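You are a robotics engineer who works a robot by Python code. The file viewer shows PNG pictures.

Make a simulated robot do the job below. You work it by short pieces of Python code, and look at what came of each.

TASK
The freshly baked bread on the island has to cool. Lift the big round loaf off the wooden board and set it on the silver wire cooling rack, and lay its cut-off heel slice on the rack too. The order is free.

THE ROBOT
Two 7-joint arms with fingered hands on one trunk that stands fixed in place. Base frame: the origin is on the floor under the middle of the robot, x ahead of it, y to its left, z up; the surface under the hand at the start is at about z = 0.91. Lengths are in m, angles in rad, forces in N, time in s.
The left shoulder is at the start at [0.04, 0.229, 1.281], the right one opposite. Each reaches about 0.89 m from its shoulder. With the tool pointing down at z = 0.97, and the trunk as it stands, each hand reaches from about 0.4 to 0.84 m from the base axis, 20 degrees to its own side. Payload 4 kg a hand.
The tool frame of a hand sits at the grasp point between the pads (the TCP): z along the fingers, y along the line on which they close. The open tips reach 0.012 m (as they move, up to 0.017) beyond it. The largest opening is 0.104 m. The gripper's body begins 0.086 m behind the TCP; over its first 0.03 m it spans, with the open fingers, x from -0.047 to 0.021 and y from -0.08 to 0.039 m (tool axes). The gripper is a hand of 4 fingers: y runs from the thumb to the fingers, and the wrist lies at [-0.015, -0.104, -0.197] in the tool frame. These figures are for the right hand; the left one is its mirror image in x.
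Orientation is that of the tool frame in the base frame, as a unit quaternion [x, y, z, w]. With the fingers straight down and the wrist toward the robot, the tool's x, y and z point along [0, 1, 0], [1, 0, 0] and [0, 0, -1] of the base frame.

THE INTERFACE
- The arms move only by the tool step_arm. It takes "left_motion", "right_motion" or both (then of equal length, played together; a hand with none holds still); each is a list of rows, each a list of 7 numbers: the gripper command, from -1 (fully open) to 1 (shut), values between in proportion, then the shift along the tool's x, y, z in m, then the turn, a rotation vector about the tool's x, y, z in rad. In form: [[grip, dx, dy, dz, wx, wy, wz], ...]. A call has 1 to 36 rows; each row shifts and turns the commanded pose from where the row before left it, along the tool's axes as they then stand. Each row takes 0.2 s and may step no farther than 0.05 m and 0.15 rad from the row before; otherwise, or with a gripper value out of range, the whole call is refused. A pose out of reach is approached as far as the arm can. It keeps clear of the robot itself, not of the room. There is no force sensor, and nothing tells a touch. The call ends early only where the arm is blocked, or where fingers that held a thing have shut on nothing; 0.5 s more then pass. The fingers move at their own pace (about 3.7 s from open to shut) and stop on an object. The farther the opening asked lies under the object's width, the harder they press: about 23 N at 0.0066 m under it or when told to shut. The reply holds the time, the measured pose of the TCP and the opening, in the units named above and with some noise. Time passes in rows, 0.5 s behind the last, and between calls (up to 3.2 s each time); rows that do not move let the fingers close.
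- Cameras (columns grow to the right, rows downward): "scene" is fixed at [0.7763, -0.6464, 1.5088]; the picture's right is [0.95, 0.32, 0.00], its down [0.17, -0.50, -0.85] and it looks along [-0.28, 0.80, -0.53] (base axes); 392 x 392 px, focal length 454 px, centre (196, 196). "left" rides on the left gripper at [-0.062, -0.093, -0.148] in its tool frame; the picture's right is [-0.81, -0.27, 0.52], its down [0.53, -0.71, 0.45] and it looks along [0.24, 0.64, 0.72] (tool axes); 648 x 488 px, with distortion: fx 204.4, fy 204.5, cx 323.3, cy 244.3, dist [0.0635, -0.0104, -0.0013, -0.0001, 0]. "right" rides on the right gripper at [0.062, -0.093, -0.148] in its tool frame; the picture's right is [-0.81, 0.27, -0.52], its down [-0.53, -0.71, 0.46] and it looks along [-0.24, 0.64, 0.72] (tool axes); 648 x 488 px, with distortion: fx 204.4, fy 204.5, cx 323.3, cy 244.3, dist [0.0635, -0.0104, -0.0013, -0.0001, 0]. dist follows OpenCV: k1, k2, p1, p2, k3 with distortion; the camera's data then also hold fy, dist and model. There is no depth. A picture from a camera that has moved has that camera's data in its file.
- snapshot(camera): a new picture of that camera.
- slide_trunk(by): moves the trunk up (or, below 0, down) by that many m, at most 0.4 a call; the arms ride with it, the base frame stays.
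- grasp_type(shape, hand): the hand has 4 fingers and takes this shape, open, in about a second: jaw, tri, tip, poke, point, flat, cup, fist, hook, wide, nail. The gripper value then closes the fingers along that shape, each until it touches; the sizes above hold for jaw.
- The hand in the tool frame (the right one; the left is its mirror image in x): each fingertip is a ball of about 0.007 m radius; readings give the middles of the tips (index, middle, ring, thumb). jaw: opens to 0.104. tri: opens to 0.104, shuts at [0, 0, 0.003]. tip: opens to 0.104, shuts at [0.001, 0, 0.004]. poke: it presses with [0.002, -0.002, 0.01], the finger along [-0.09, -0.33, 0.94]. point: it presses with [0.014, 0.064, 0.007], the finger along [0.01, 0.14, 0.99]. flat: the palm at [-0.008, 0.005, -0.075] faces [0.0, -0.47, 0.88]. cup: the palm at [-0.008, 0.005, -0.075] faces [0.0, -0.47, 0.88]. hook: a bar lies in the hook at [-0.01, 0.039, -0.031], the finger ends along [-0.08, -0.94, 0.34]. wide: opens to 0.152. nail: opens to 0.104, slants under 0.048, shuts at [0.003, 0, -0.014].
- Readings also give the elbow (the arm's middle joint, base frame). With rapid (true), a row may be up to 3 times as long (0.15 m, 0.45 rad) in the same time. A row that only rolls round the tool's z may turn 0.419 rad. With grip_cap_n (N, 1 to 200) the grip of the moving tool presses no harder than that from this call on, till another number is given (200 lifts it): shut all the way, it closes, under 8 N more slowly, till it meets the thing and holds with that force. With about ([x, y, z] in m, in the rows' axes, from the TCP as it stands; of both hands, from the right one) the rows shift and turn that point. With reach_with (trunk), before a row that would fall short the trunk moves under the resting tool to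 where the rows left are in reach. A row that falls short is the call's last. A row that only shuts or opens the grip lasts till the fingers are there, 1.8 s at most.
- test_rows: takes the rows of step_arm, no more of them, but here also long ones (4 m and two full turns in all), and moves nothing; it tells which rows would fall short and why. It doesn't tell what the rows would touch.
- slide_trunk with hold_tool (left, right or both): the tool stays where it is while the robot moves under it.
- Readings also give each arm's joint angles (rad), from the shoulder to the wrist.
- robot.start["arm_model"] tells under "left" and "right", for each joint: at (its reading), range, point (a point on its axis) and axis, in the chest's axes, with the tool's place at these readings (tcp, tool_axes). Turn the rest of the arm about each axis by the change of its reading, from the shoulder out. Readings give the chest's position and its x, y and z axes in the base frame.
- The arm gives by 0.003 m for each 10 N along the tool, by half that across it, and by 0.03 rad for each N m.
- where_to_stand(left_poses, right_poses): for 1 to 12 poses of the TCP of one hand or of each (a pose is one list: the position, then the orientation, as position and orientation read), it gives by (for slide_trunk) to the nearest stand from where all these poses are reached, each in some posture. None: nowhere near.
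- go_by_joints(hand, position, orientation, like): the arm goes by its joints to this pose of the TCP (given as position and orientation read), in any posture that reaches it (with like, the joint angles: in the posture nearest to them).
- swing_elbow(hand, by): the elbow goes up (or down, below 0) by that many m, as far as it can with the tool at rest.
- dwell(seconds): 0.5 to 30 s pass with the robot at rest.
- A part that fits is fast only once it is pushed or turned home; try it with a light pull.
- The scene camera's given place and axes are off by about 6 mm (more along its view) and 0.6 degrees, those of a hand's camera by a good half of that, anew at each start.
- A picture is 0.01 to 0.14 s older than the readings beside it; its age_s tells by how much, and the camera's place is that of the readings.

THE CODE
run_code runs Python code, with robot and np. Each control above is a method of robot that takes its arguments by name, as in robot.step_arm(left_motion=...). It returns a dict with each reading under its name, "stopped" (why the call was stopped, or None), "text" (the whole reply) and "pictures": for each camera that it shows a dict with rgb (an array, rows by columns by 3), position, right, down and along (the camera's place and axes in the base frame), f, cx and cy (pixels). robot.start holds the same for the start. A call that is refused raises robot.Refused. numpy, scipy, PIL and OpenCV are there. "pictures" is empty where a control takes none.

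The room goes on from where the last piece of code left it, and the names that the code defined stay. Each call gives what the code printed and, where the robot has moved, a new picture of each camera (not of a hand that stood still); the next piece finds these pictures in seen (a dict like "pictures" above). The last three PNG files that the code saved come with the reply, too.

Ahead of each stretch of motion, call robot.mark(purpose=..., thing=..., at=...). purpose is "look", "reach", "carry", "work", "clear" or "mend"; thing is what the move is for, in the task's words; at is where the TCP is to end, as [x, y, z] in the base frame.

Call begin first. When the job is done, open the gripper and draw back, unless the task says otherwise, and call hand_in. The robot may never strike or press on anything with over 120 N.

Request:
begin()

```text
The code runs in /workdir/runs/start0.
time: 0.0
left_position: [0.5607, 0.3087, 1.1707]
left_orientation: [0.707, 0.707, -0.001, -0.001]
left_gripper_width: 0.1037
left_shape: jaw
left_fingertips: [[-0.006, 0.0591, 0.0037], [0.0107, 0.0589, 0.0042], [0.0281, 0.0606, 0.0009], [0.0002, -0.059, 0.0017]]
left_joint angles: [1.293, 1.07, -0.935, 1.953, 1.115, -1.517, 0.757]
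left_elbow: [0.2232, 0.5195, 1.2489]
right_position: [0.5535, -0.1845, 1.1523]
right_orientation: [0.708, 0.707, 0.0, 0.001]
right_gripper_width: 0.1036
right_shape: jaw
right_fingertips: [[0.0067, 0.0575, 0.0028], [-0.0113, 0.0587, 0.004], [-0.0278, 0.0595, 0.0], [-0.0001, -0.0595, 0.002]]
right_joint angles: [1.6, 0.874, -1.381, 2.035, -2.059, 1.482, -1.997]
right_elbow: [0.2865, -0.4746, 1.2963]
trunk travel left (down, up): [-0.486, 0.021]
chest position: [0.0178, 0.0001, 1.2811]
chest axes: [[0.9999, 0.0, -0.0136], [0.0, 1.0, 0.0], [0.0136, 0.0, 0.9999]]
at 0 s; pictures: scene, right, left
```

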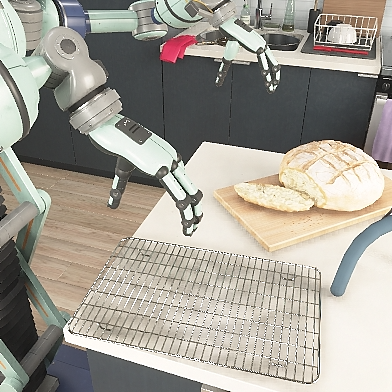

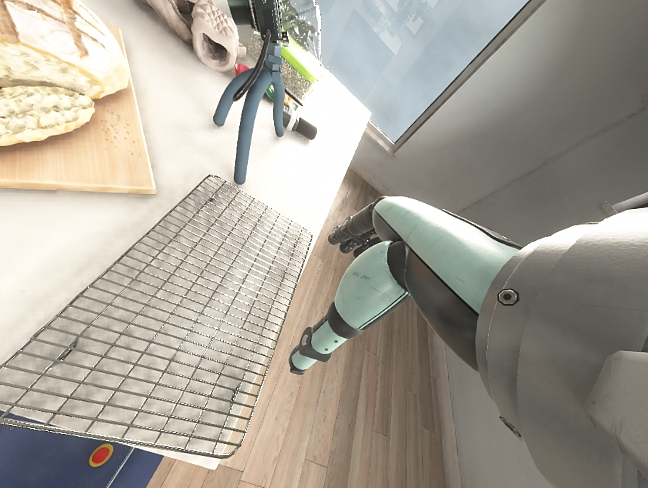

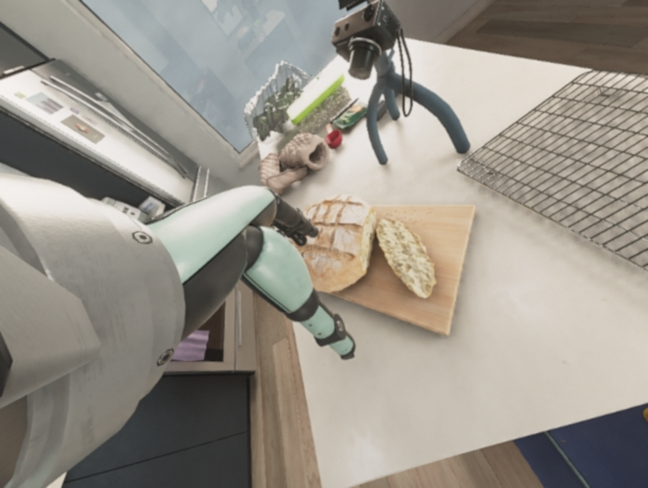

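```python
import numpy as np, cv2, json
from PIL import Image
S=robot.start
print(S.keys())
for k,v in S['pictures'].items():
    print(k,{a:(b if a!='rgb' else b.shape) for a,b in v.items()})
    Image.fromarray(v['rgb']).save(f'start_{k}_raw.png')
print(json.dumps(S['arm_model'],default=str))
def up(pic,name,box=None,s=3):
    im=Image.fromarray(pic['rgb'])
    if box: im=im.crop(box)
    im=im.resize((int(im.width*s),int(im.height*s)),Image.BICUBIC); im.save(name)
up(S['pictures']['scene'],'a.png',s=3)
up(S['pictures']['right'],'b.png',s=2)
up(S['pictures']['left'],'c.png',s=2)
```

```text
dict_keys(['stopped', 'text', 'time', 'left_position', 'left_orientation', 'left_gripper_width', 'left_shape', 'left_fingertips', 'left_joint angles', 'left_elbow', 'right_position', 'right_orientation', 'right_gripper_width', 'right_shape', 'right_fingertips', 'right_joint angles', 'right_elbow', 'trunk travel left (down, up)', 'chest position', 'chest axes', 'pictures', 'arm_model'])
scene {'position': array([ 0.7763, -0.6464,  1.5088]), 'right': array([0.9459, 0.3245, 0.    ]), 'down': array([ 0.1723, -0.5023, -0.8473]), 'along': array([-0.275 ,  0.8015, -0.5311]), 'f': 453.8, 'cx': 196.0, 'cy': 196.0, 'age_s': 0.085, 'rgb': (392, 392, 3)}
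right {'position': array([ 0.4608, -0.1226,  1.2986]), 'right': array([ 0.2742, -0.8109,  0.517 ]), 'down': array([-0.7145, -0.5316, -0.4549]), 'along': array([ 0.6437, -0.2448, -0.725 ]), 'f': 204.4, 'cx': 323.3, 'cy': 244.3, 'fy': 204.5, 'dist': array([ 0.0635, -0.0104, -0.0013, -0.0001,  0.    ]), 'model': 'radial', 'age_s': 0.079, 'rgb': (488, 648, 3)}
left {'position': array([0.469 , 0.2464, 1.3189]), 'right': array([-0.2753, -0.8102, -0.5174]), 'down': array([-0.7159,  0.532 , -0.4522]), 'along': array([ 0.6417,  0.2459, -0.7265]), 'f': 204.4, 'cx': 323.3, 'cy': 244.3, 'fy': 204.5, 'dist': array([ 0.0635, -0.0104, -0.0013, -0.0001,  0.    ]), 'model': 'radial', 'age_s': 0.091, 'rgb': (488, 648, 3)}
{"left": {"at": [1.29416, 1.07041, -0.93567, 1.9539, 1.11544, -1.51669, 0.75695], "range": [[-1.15192, 2.96706], [-0.40143, 2.56563], [-2.56563, 2.56563], [0.03491, 2.51327], [-2.86234, 2.86234], [-2.00713, 2.00713], [-3.00197, 3.00197]], "point": [[0.0225, 0.1579, 0.0007], [0.0225, 0.2289, 0.0007], [0.0704, 0.3196, -0.0122], [0.2076, 0.5194, -0.0305], [0.291, 0.4705, 0.0116], [0.4202, 0.3233, 0.099], [0.4544, 0.3234, 0.056]], "axis": [[0.0, -1.0, 0.0], [0.2601, 0.0, 0.9656], [-0.4632, -0.8774, 0.1248], [0.2933, -0.2846, -0.9127], [-0.6025, 0.6862, -0.4076], [-0.5376, -0.7264, -0.4281], [-0.6216, -0.0017, 0.7834]], "slides": [false, false, false, false, false, false, false], "tcp": [0.5296, 0.3087, -0.0956], "tool_axes": [[-0.0005, 1.0, 0.0018], [0.9997, 0.0005, 0.0249], [0.0249, 0.0018, -0.9997]]}, "right": {"at": [1.60099, 0.87406, -1.37986, 2.0354, -2.05984, 1.48213, -1.99735], "range": [[-1.15192, 2.96706], [-0.40143, 2.56563], [-2.56563, 2.56563], [0.03491, 2.51327], [-2.86234, 2.86234], [-2.00713, 2.00713], [-3.00197, 3.00197]], "point": [[0.0225, -0.1579, 0.0007],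 [0.0225, -0.2289, 0.0007], [0.0888, -0.3082, 0.0036], [0.266, -0.474, 0.0171], [0.3318, -0.3947, 0.0398], [0.4128, -0.2001, 0.0798], [0.4471, -0.2002, 0.0368]], "axis": [[0.0, -1.0, 0.0], [0.0438, 0.0, -0.999], [0.6411, -0.7669, 0.0281], [-0.1885, -0.1219, 0.9745], [0.3778, 0.9069, 0.1865], [-0.7117, 0.4133, -0.5681], [0.6234, -0.0013, -0.7819]], "slides": [false, false, false, false, false, false, false], "tcp": [0.5226, -0.1854, -0.1146], "tool_axes": [[0.0004, 1.0, -0.0014], [0.9996, -0.0003, 0.0273], [0.0273, -0.0014, -0.9996]]}}
at 0 s; pictures: a.png, b.png, c.png
```

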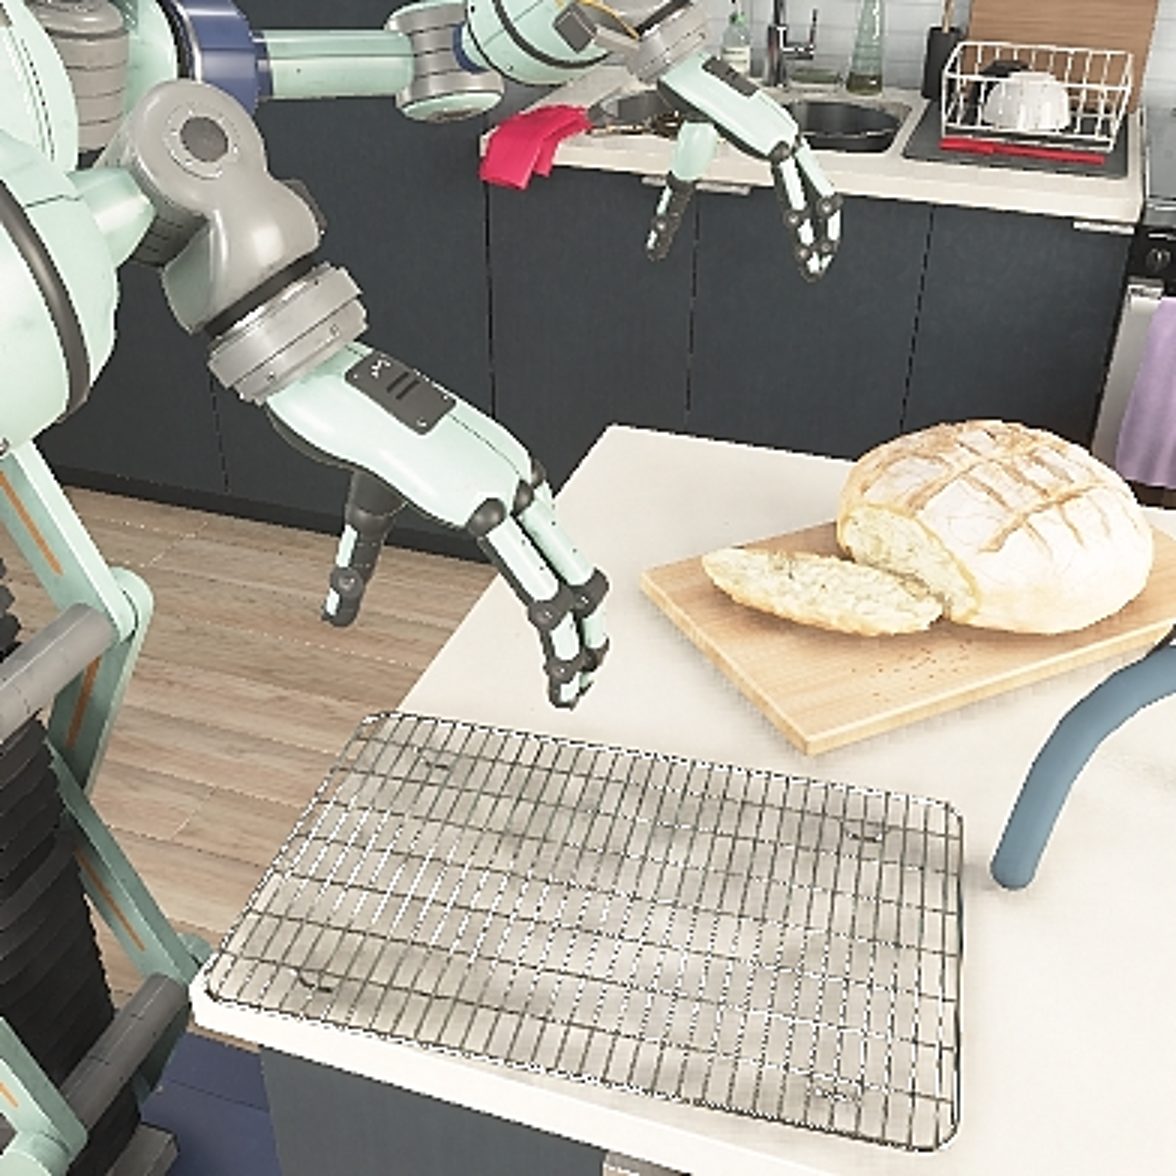

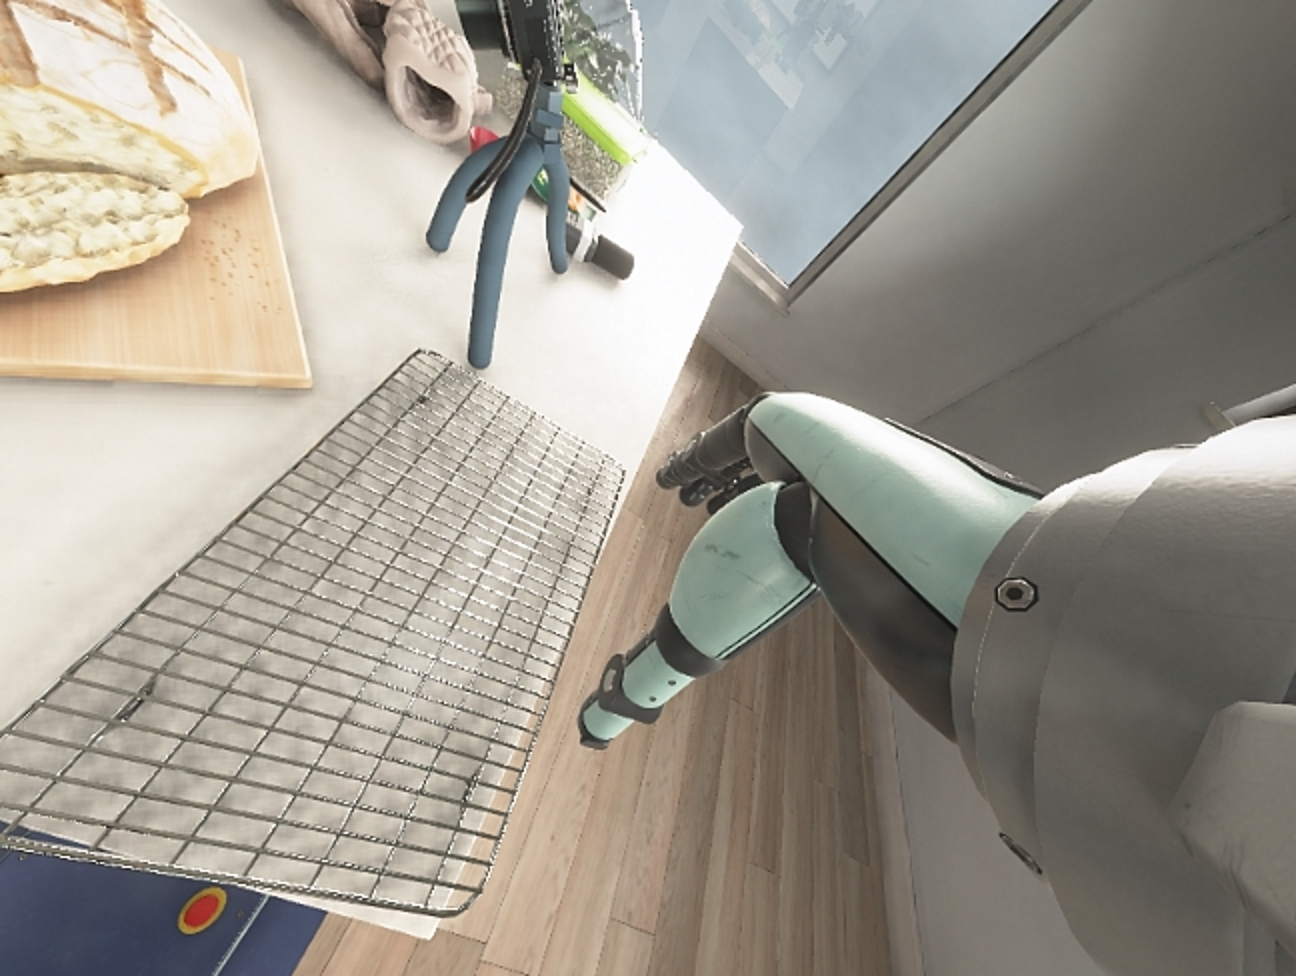

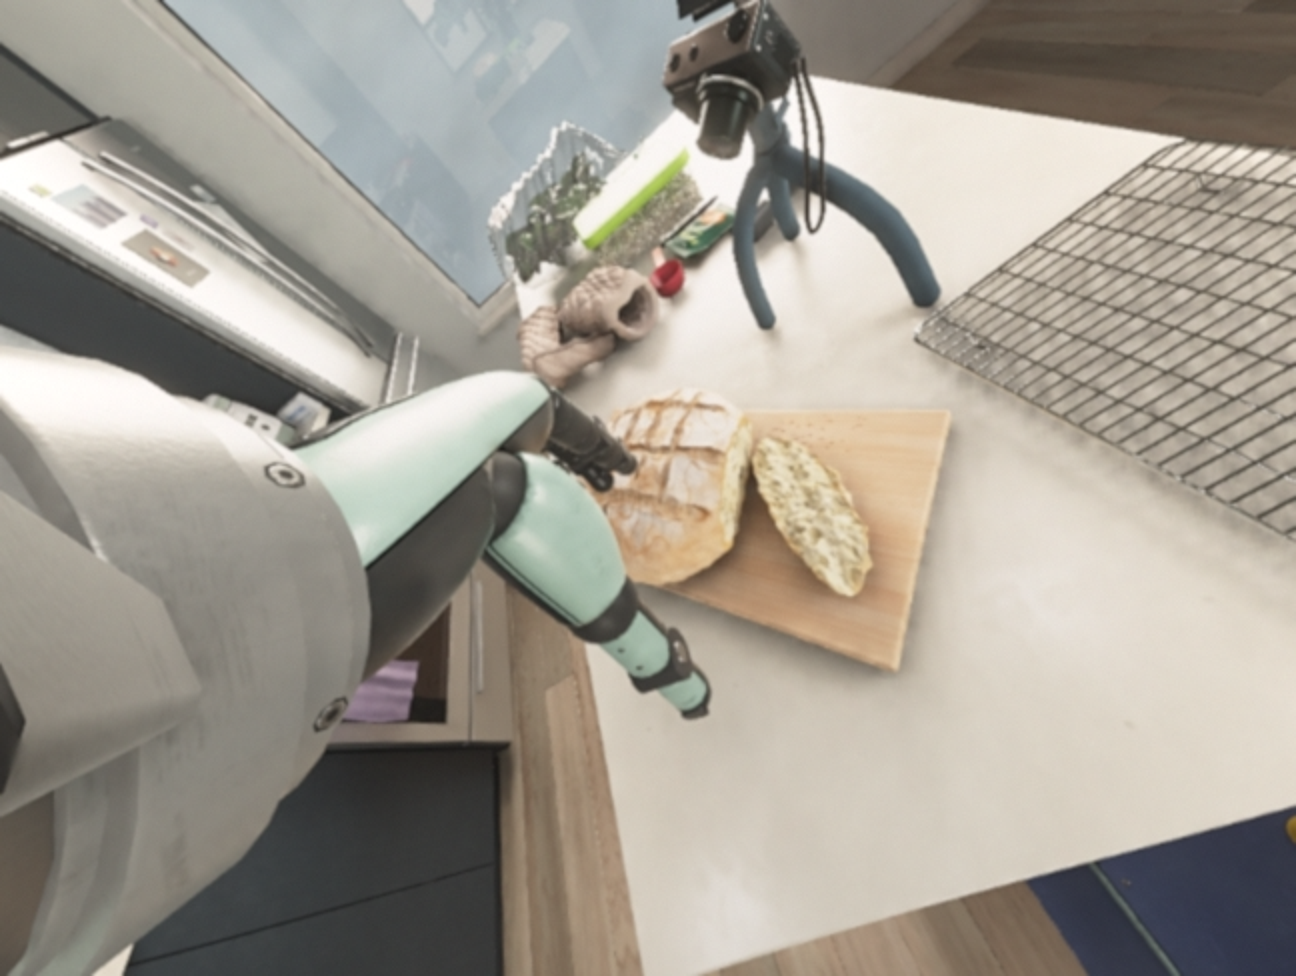

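```python
from scipy.spatial.transform import Rotation as Rot
def Kmat(p): return np.array([[p['f'],0,p['cx']],[0,p.get('fy',p['f']),p['cy']],[0,0,1.]])
def Rcam(p): return np.array([p['right'],p['down'],p['along']])
def ray(p,uv):
    uv=np.array(uv,float).reshape(1,1,2)
    d=np.array(p.get('dist',np.zeros(5)),float)
    n=cv2.undistortPointsIter(uv,Kmat(p),d,None,None,(cv2.TERM_CRITERIA_COUNT|cv2.TERM_CRITERIA_EPS,100,1e-9)).ravel()
    v=Rcam(p).T@np.array([n[0],n[1],1]); return np.array(p['position']),v/np.linalg.norm(v)
def proj(p,X):
    X=np.atleast_2d(np.array(X,float)); c=(X-p['position'])@Rcam(p).T
    d=np.array(p.get('dist',np.zeros(5)),float)
    uv,_=cv2.projectPoints(c,np.zeros(3),np.zeros(3),Kmat(p),d); return uv.reshape(-1,2)
def onz(p,uv,z):
    o,v=ray(p,uv); return o+v*(z-o[2])/v[2]
def tri(*obs):
    A=np.zeros((3,3));b=np.zeros(3);rs=[]
    for p,uv in obs:
        o,v=ray(p,uv); M=np.eye(3)-np.outer(v,v); A+=M;b+=M@o; rs.append((o,M))
    X=np.linalg.solve(A,b); return X,[round(float(np.linalg.norm(M@(X-o))),4) for o,M in rs]
np.set_printoptions(precision=4,suppress=True)
P0=S['pictures']; sc,ri,le=P0['scene'],P0['right'],P0['left']
print('board near corner top',tri((sc,(808/3,742/3)),(ri,(311/2,378/2)),(le,(948/2,411/2))))
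print('board left corner top',tri((sc,(641/3,574/3)),(le,(897/2,668/2))))
print('board far right corner',onz(ri,(241/2,57/2),0.925))
print('tripod foot',tri((sc,(1013/3,875/3)),(ri,(480/2,358/2)),(le,(927/2,297/2))))
print('tripod foot2',tri((ri,(437/2,243/2)),(le,(766/2,322/2))))
print('tripod foot3',tri((ri,(560/2,266/2)),(le,(791/2,233/2))))
print('tripod hub',tri((ri,(545/2,140/2)),(le,(772/2,150/2))))
print('island corner',tri((sc,(192/3,985/3)),(ri,(432/2,938/2))))
print('island corner2',onz(sc,(612/3,425/3),0.91))
print('rack corner far-left',tri((sc,(958/3,803/3)),(ri,(421/2,349/2)),(le,(917/2,335/2))))
print('rack corner far-right',tri((sc,(952/3,1145/3)),(ri,(625/2,468/2)),(le,(1185/2,141/2))))
print('rack corner near-right',tri((sc,(207/3,992/3)),(ri,(470/2,908/2))))
for uv in [(372,715),(958,803),(952,1145),(207,992)]:
    print(onz(sc,np.array(uv)/3,0.93))
def ortho(p,z,x0=0.25,x1=1.15,y0=-0.45,y1=0.6,res=0.001):
    xs=np.arange(x1,x0,-res); ys=np.arange(y1,y0,-res)
    X,Y=np.meshgrid(xs,ys,indexing='ij')
    pts=np.stack([X.ravel(),Y.ravel(),np.full(X.size,z)],1)
    c=(pts-p['position'])@Rcam(p).T
    x=c[:,0]/c[:,2];y=c[:,1]/c[:,2]; r2=x*x+y*y
    k=np.array(p.get('dist',np.zeros(5)),float)
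    f=1+k[0]*r2+k[1]*r2*r2
    xd=x*f+2*k[2]*x*y+k[3]*(r2+2*x*x); yd=y*f+k[2]*(r2+2*y*y)+2*k[3]*x*y
    u=p['f']*xd+p['cx']; v=p.get('fy',p['f'])*yd+p['cy']
    bad=(c[:,2]<0.02)|(r2>5); u[bad]=-10
    im=cv2.remap(np.ascontiguousarray(p['rgb']),u.reshape(X.shape).astype(np.float32),v.reshape(X.shape).astype(np.float32),cv2.INTER_CUBIC)
    st=0.1 if (x1-x0)>0.5 else 0.05
    for gx in np.arange(np.ceil(x0/st)*st,x1,st):
        r=int(round((x1-gx)/res)); cv2.line(im,(0,r),(im.shape[1],r),(0,120,255),1); cv2.putText(im,f'{gx:.2f}',(2,r-2),0,0.45,(255,0,0),1)
    for gy in np.arange(np.ceil(y0/st)*st,y1,st):
        r=int(round((y1-gy)/res)); cv2.line(im,(r,0),(r,im.shape[0]),(0,120,255),1); cv2.putText(im,f'{gy:.2f}',(r+2,12),0,0.45,(255,0,0),1)
    return im
for n,p in zip('abc',(sc,ri,le)): Image.fromarray(ortho(p,0.93)).save(n+'.png')
```

```text
board near corner top (array([0.685 , 0.0785, 0.9327]), [0.0053, 0.0079, 0.0052])
board left corner top (array([0.519 , 0.2426, 0.943 ]), [0.003, 0.003])
board far right corner [0.9979 0.3788 0.925 ]
tripod foot (array([0.8234, 0.0017, 0.9253]), [0.0048, 0.0074, 0.004])
tripod foot2 (array([0.963 , 0.1296, 0.9114]), [0.0029, 0.0029])
tripod foot3 (array([1.108 , 0.0153, 0.9063]), [0.002, 0.002])
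tripod hub (array([0.9945, 0.0534, 1.0782]), [0.0013, 0.0013])
island corner (array([ 0.4007, -0.2248,  0.9236]), [0.0003, 0.0003])
island corner2 [0.3875 0.5624 0.91  ]
rack corner far-left (array([0.7819, 0.0434, 0.9336]), [0.0075, 0.0082, 0.0017])
rack corner far-right (array([ 0.8048, -0.2043,  0.9298]), [0.0072, 0.0096, 0.0035])
rack corner near-right (array([ 0.4182, -0.2355,  0.936 ]), [0.0005, 0.0005])
[0.3883 0.0206 0.93  ]
[0.7844 0.059  0.93  ]
[ 0.8082 -0.1962  0.93  ]
[ 0.4149 -0.231   0.93  ]
at 0 s; pictures: a.png, b.png, c.png
```

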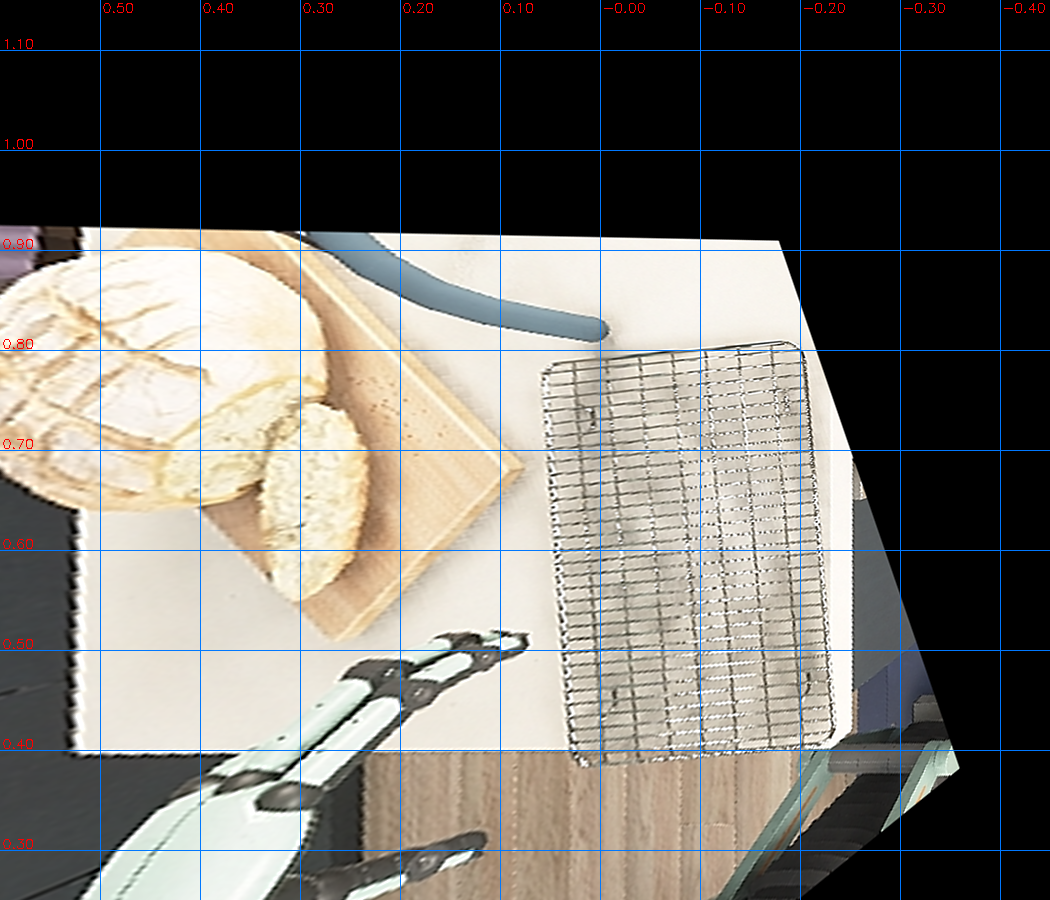

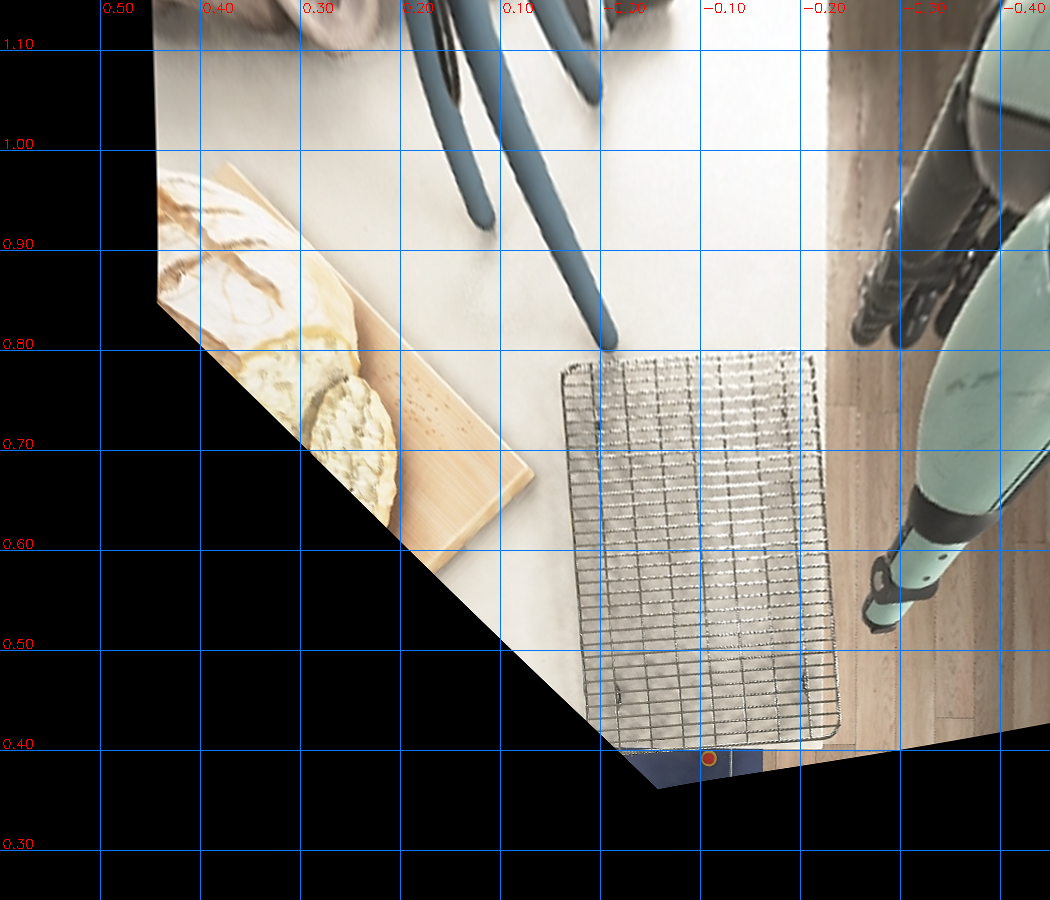

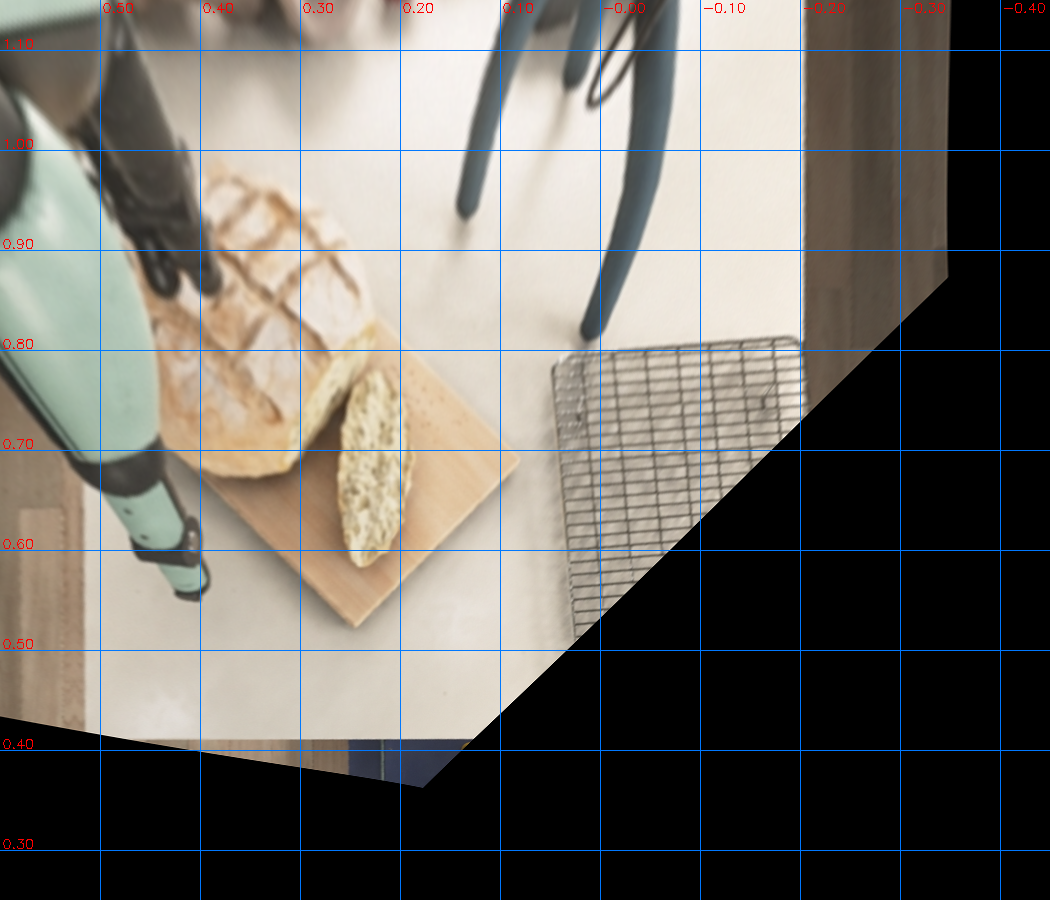

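```python
def avg_snap(cam,n=4):
    ps=[robot.snapshot(camera=cam)['pictures'][cam] for _ in range(n)]
    p=dict(ps[0]); p['rgb']=np.mean([q['rgb'].astype(float) for q in ps],0).round().astype(np.uint8)
    for k in ('position','right','down','along'): p[k]=np.mean([q[k] for q in ps],0)
    return p
sc=avg_snap('scene');ri=avg_snap('right');le=avg_snap('left')
def zoom(p,name,box,s,pts=None,gamma=1.0,step=10):
    a=p['rgb']
    if gamma!=1: a=(255*(a/255.)**gamma).astype(np.uint8)
    im=np.array(Image.fromarray(a).crop(box).resize(((box[2]-box[0])*s,(box[3]-box[1])*s),Image.BICUBIC))
    for u in range(-(-box[0]//step)*step,box[2],step):
        x=int((u-box[0]+0.5)*s); cv2.line(im,(x,0),(x,8),(255,0,0),1); cv2.putText(im,str(u),(x-12,20),0,0.4,(255,0,0),1)
        for v in range(-(-box[1]//step)*step,box[3],step):
            cv2.circle(im,(x,int((v-box[1]+0.5)*s)),1,(0,0,255),-1)
    for v in range(-(-box[1]//step)*step,box[3],step):
        y=int((v-box[1]+0.5)*s); cv2.line(im,(0,y),(8,y),(255,0,0),1); cv2.putText(im,str(v),(10,y+4),0,0.4,(255,0,0),1)
    if pts is not None:
        for uv in proj(p,pts):
            cv2.circle(im,(int((uv[0]-box[0]+0.5)*s),int((uv[1]-box[1]+0.5)*s)),2,(0,200,0),-1)
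    Image.fromarray(im).save(name)
zoom(sc,'a.png',(205,125,392,260),7,gamma=2)
zoom(le,'b.png',(280,180,490,345),6)
zoom(ri,'c.png',(0,0,170,200),6,gamma=2)
print(robot.snapshot(camera='scene')['text'])
```

```text
taken
at 0 s; pictures: a.png, b.png, c.png
```

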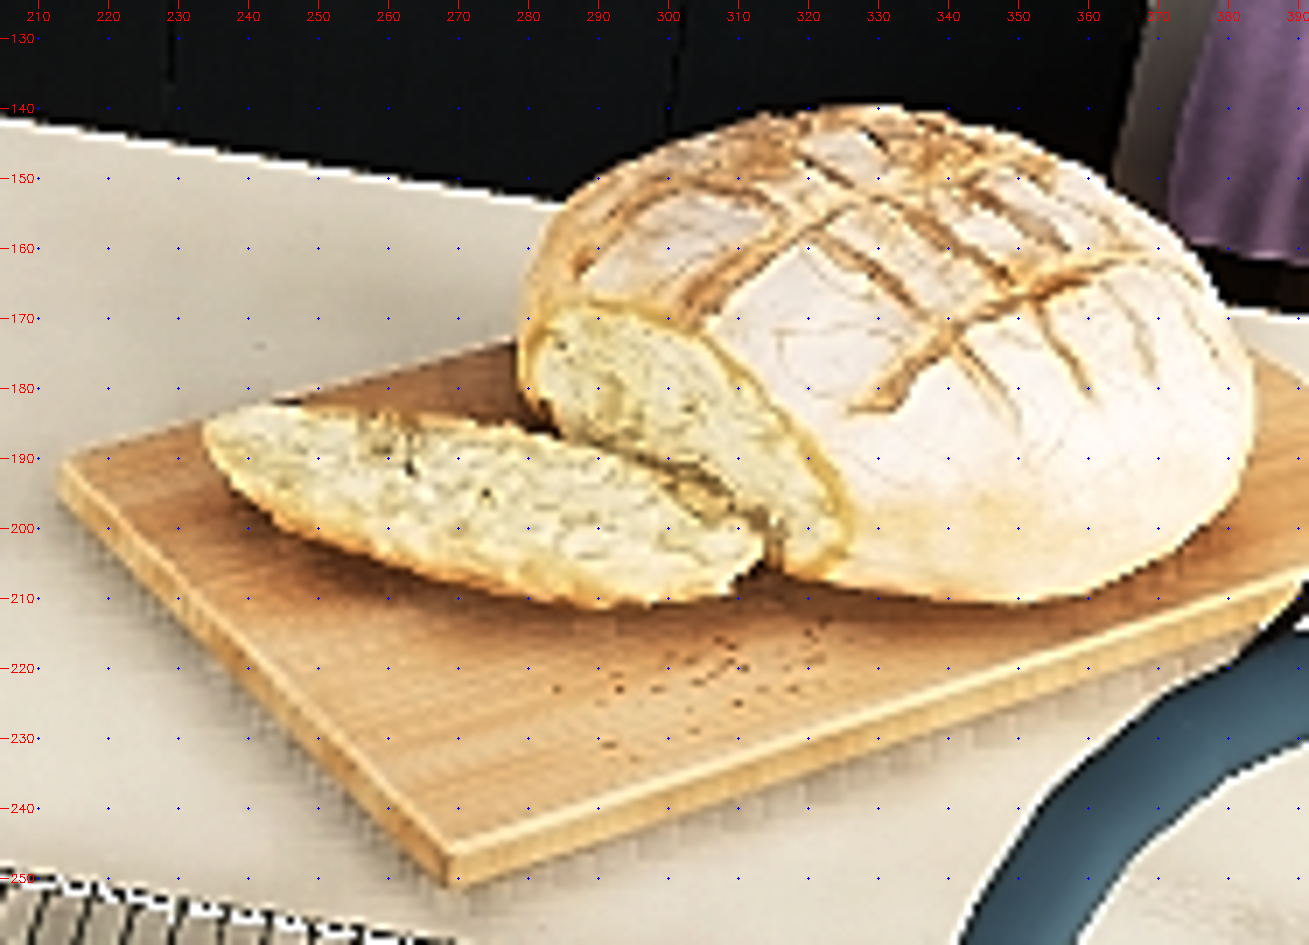

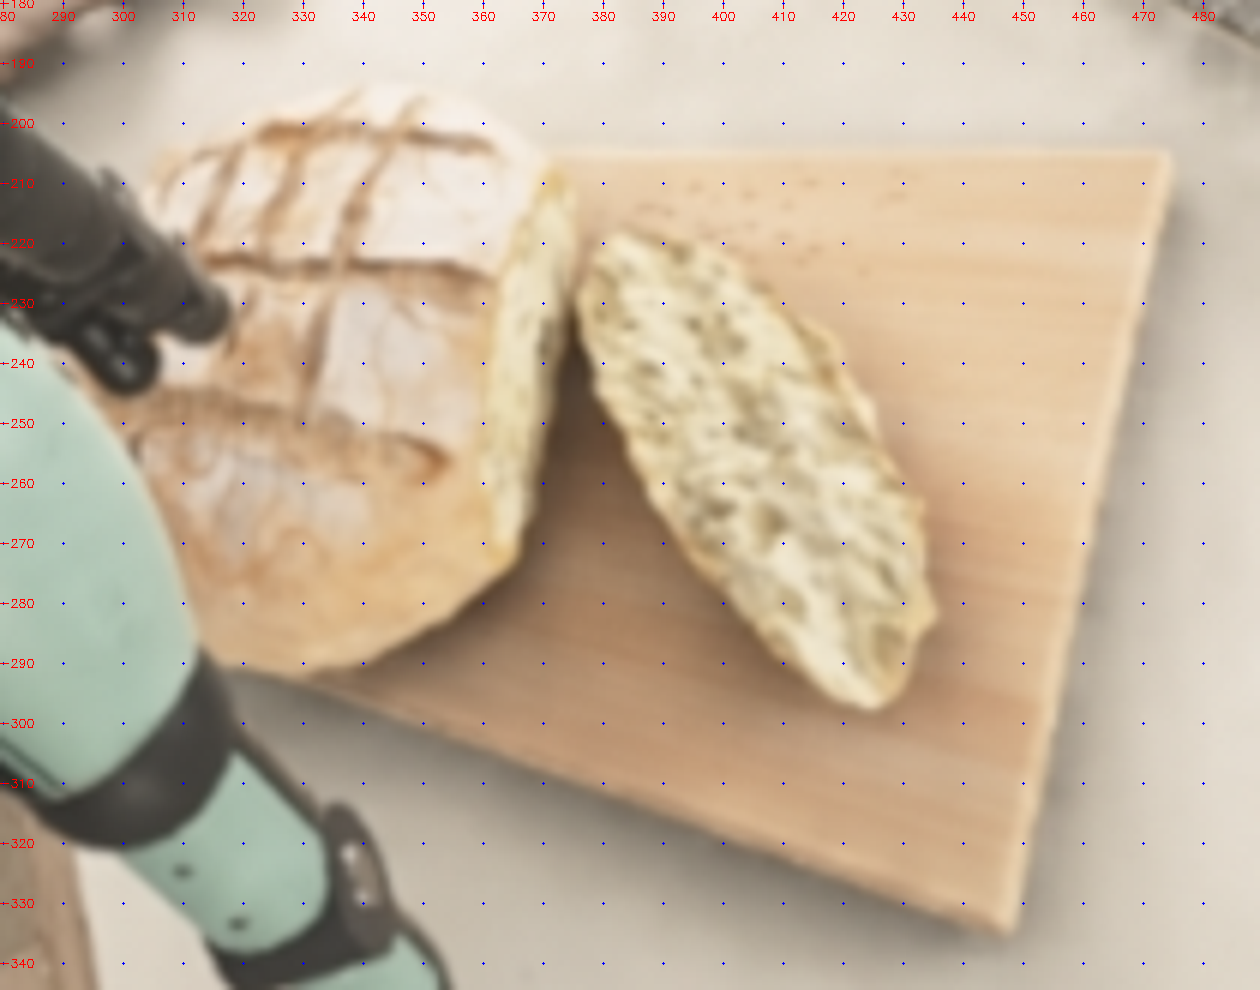

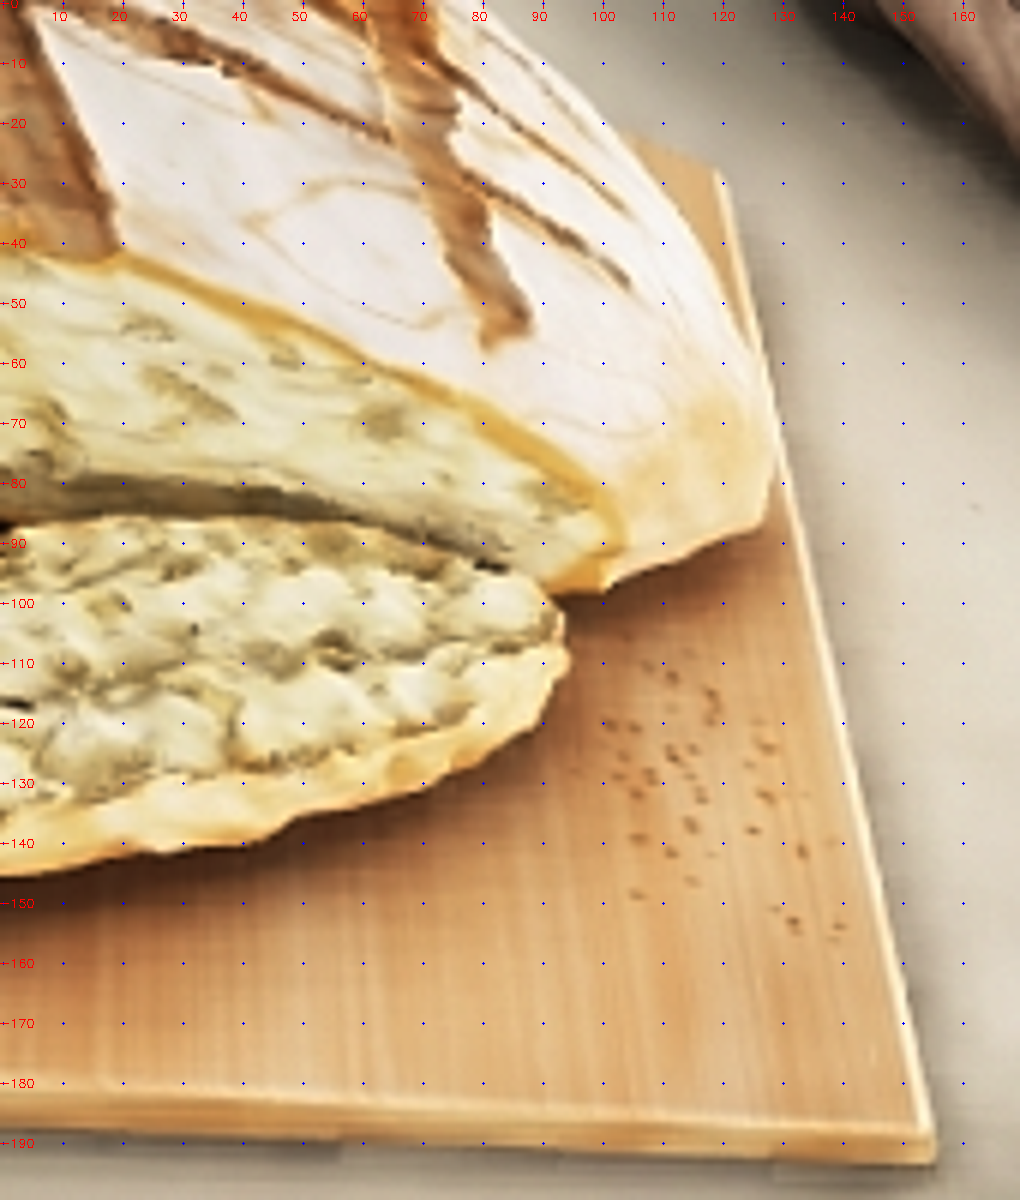

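```python
def tipsW(r,h):
    R=Rot.from_quat(r[h+'_orientation']); return R.apply(np.array(r[h+'_fingertips']))+np.array(r[h+'_position'])
T=np.vstack([tipsW(S,'left'),tipsW(S,'right')])
zoom(sc,'a.png',(95,50,295,250),6,pts=T)
zoom(sc,'b.png',(55,225,360,392),4)
zoom(ri,'c.png',(190,160,390,390),5,pts=T[4:])
```

```text
at 0 s; pictures: a.png, b.png, c.png
```

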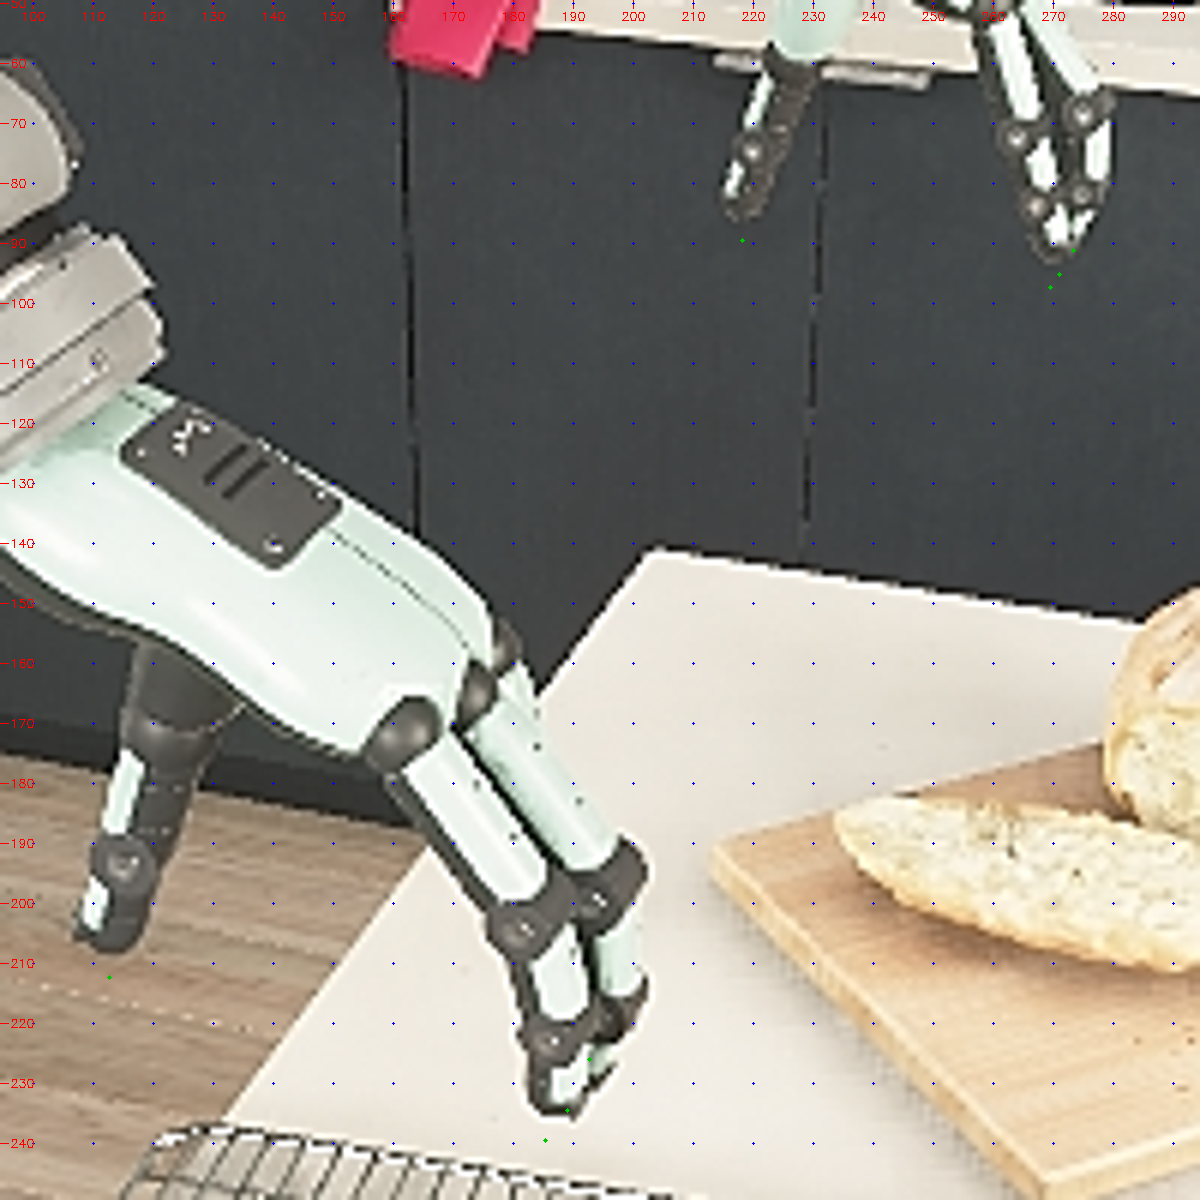

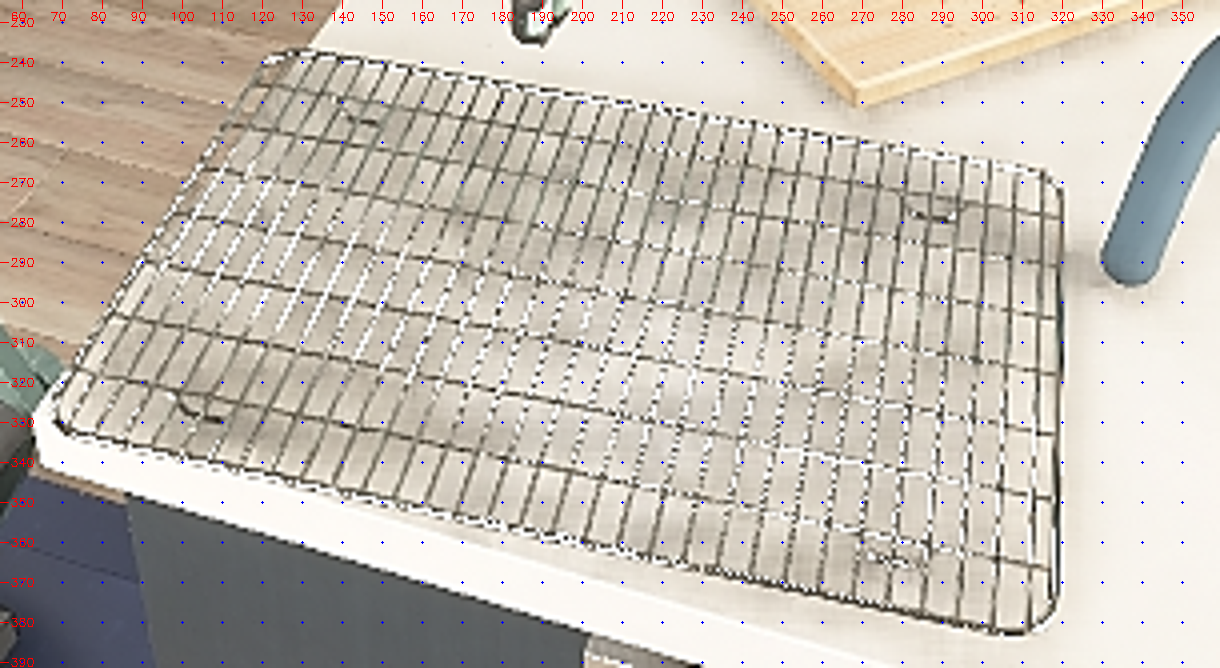

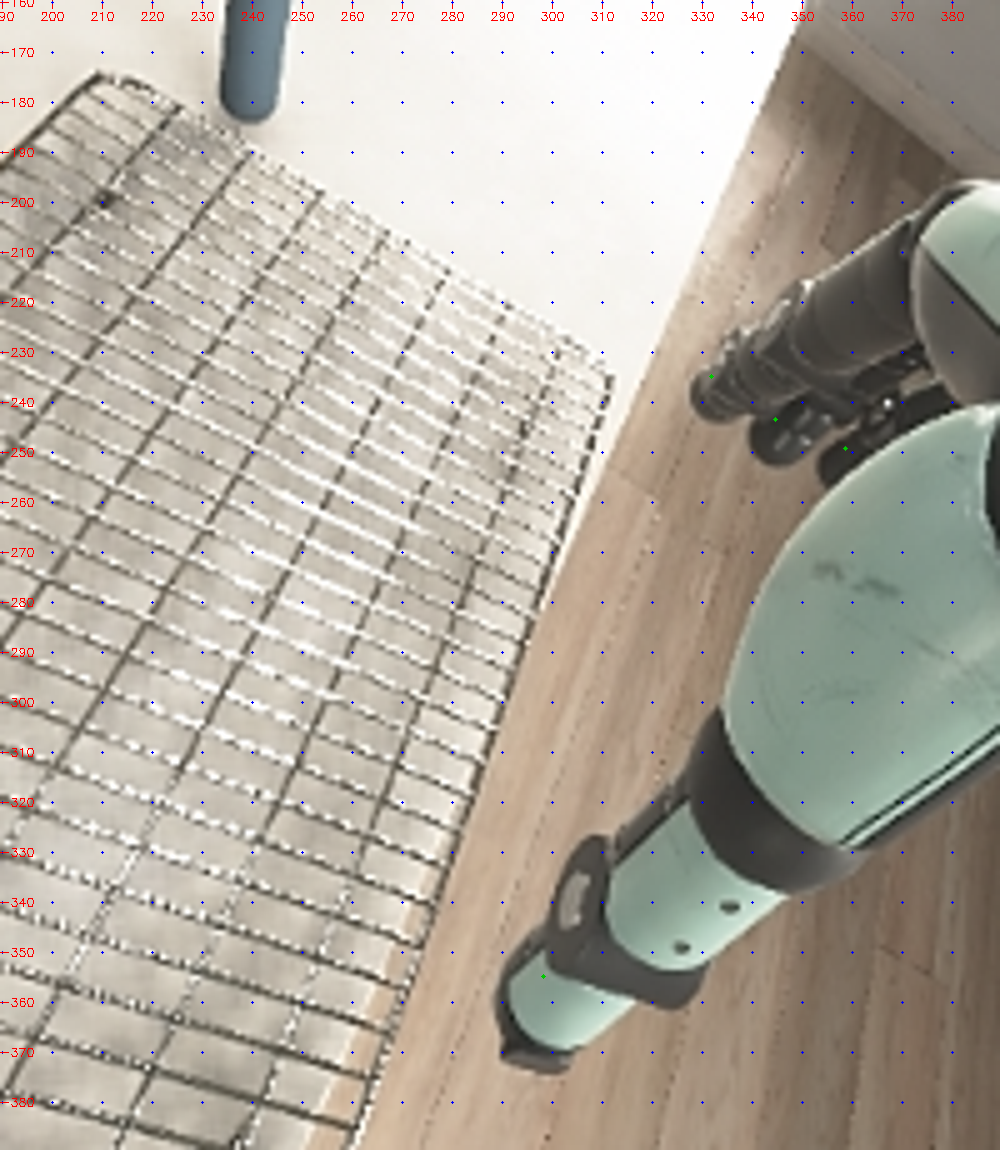

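```python
zoom(le,'a.png',(260,180,400,380),5,pts=T[:4])
zoom(le,'b.png',(320,0,648,220),4)
zoom(ri,'c.png',(0,320,280,488),4)
```

```text
at 0 s; pictures: a.png, b.png, c.png
```

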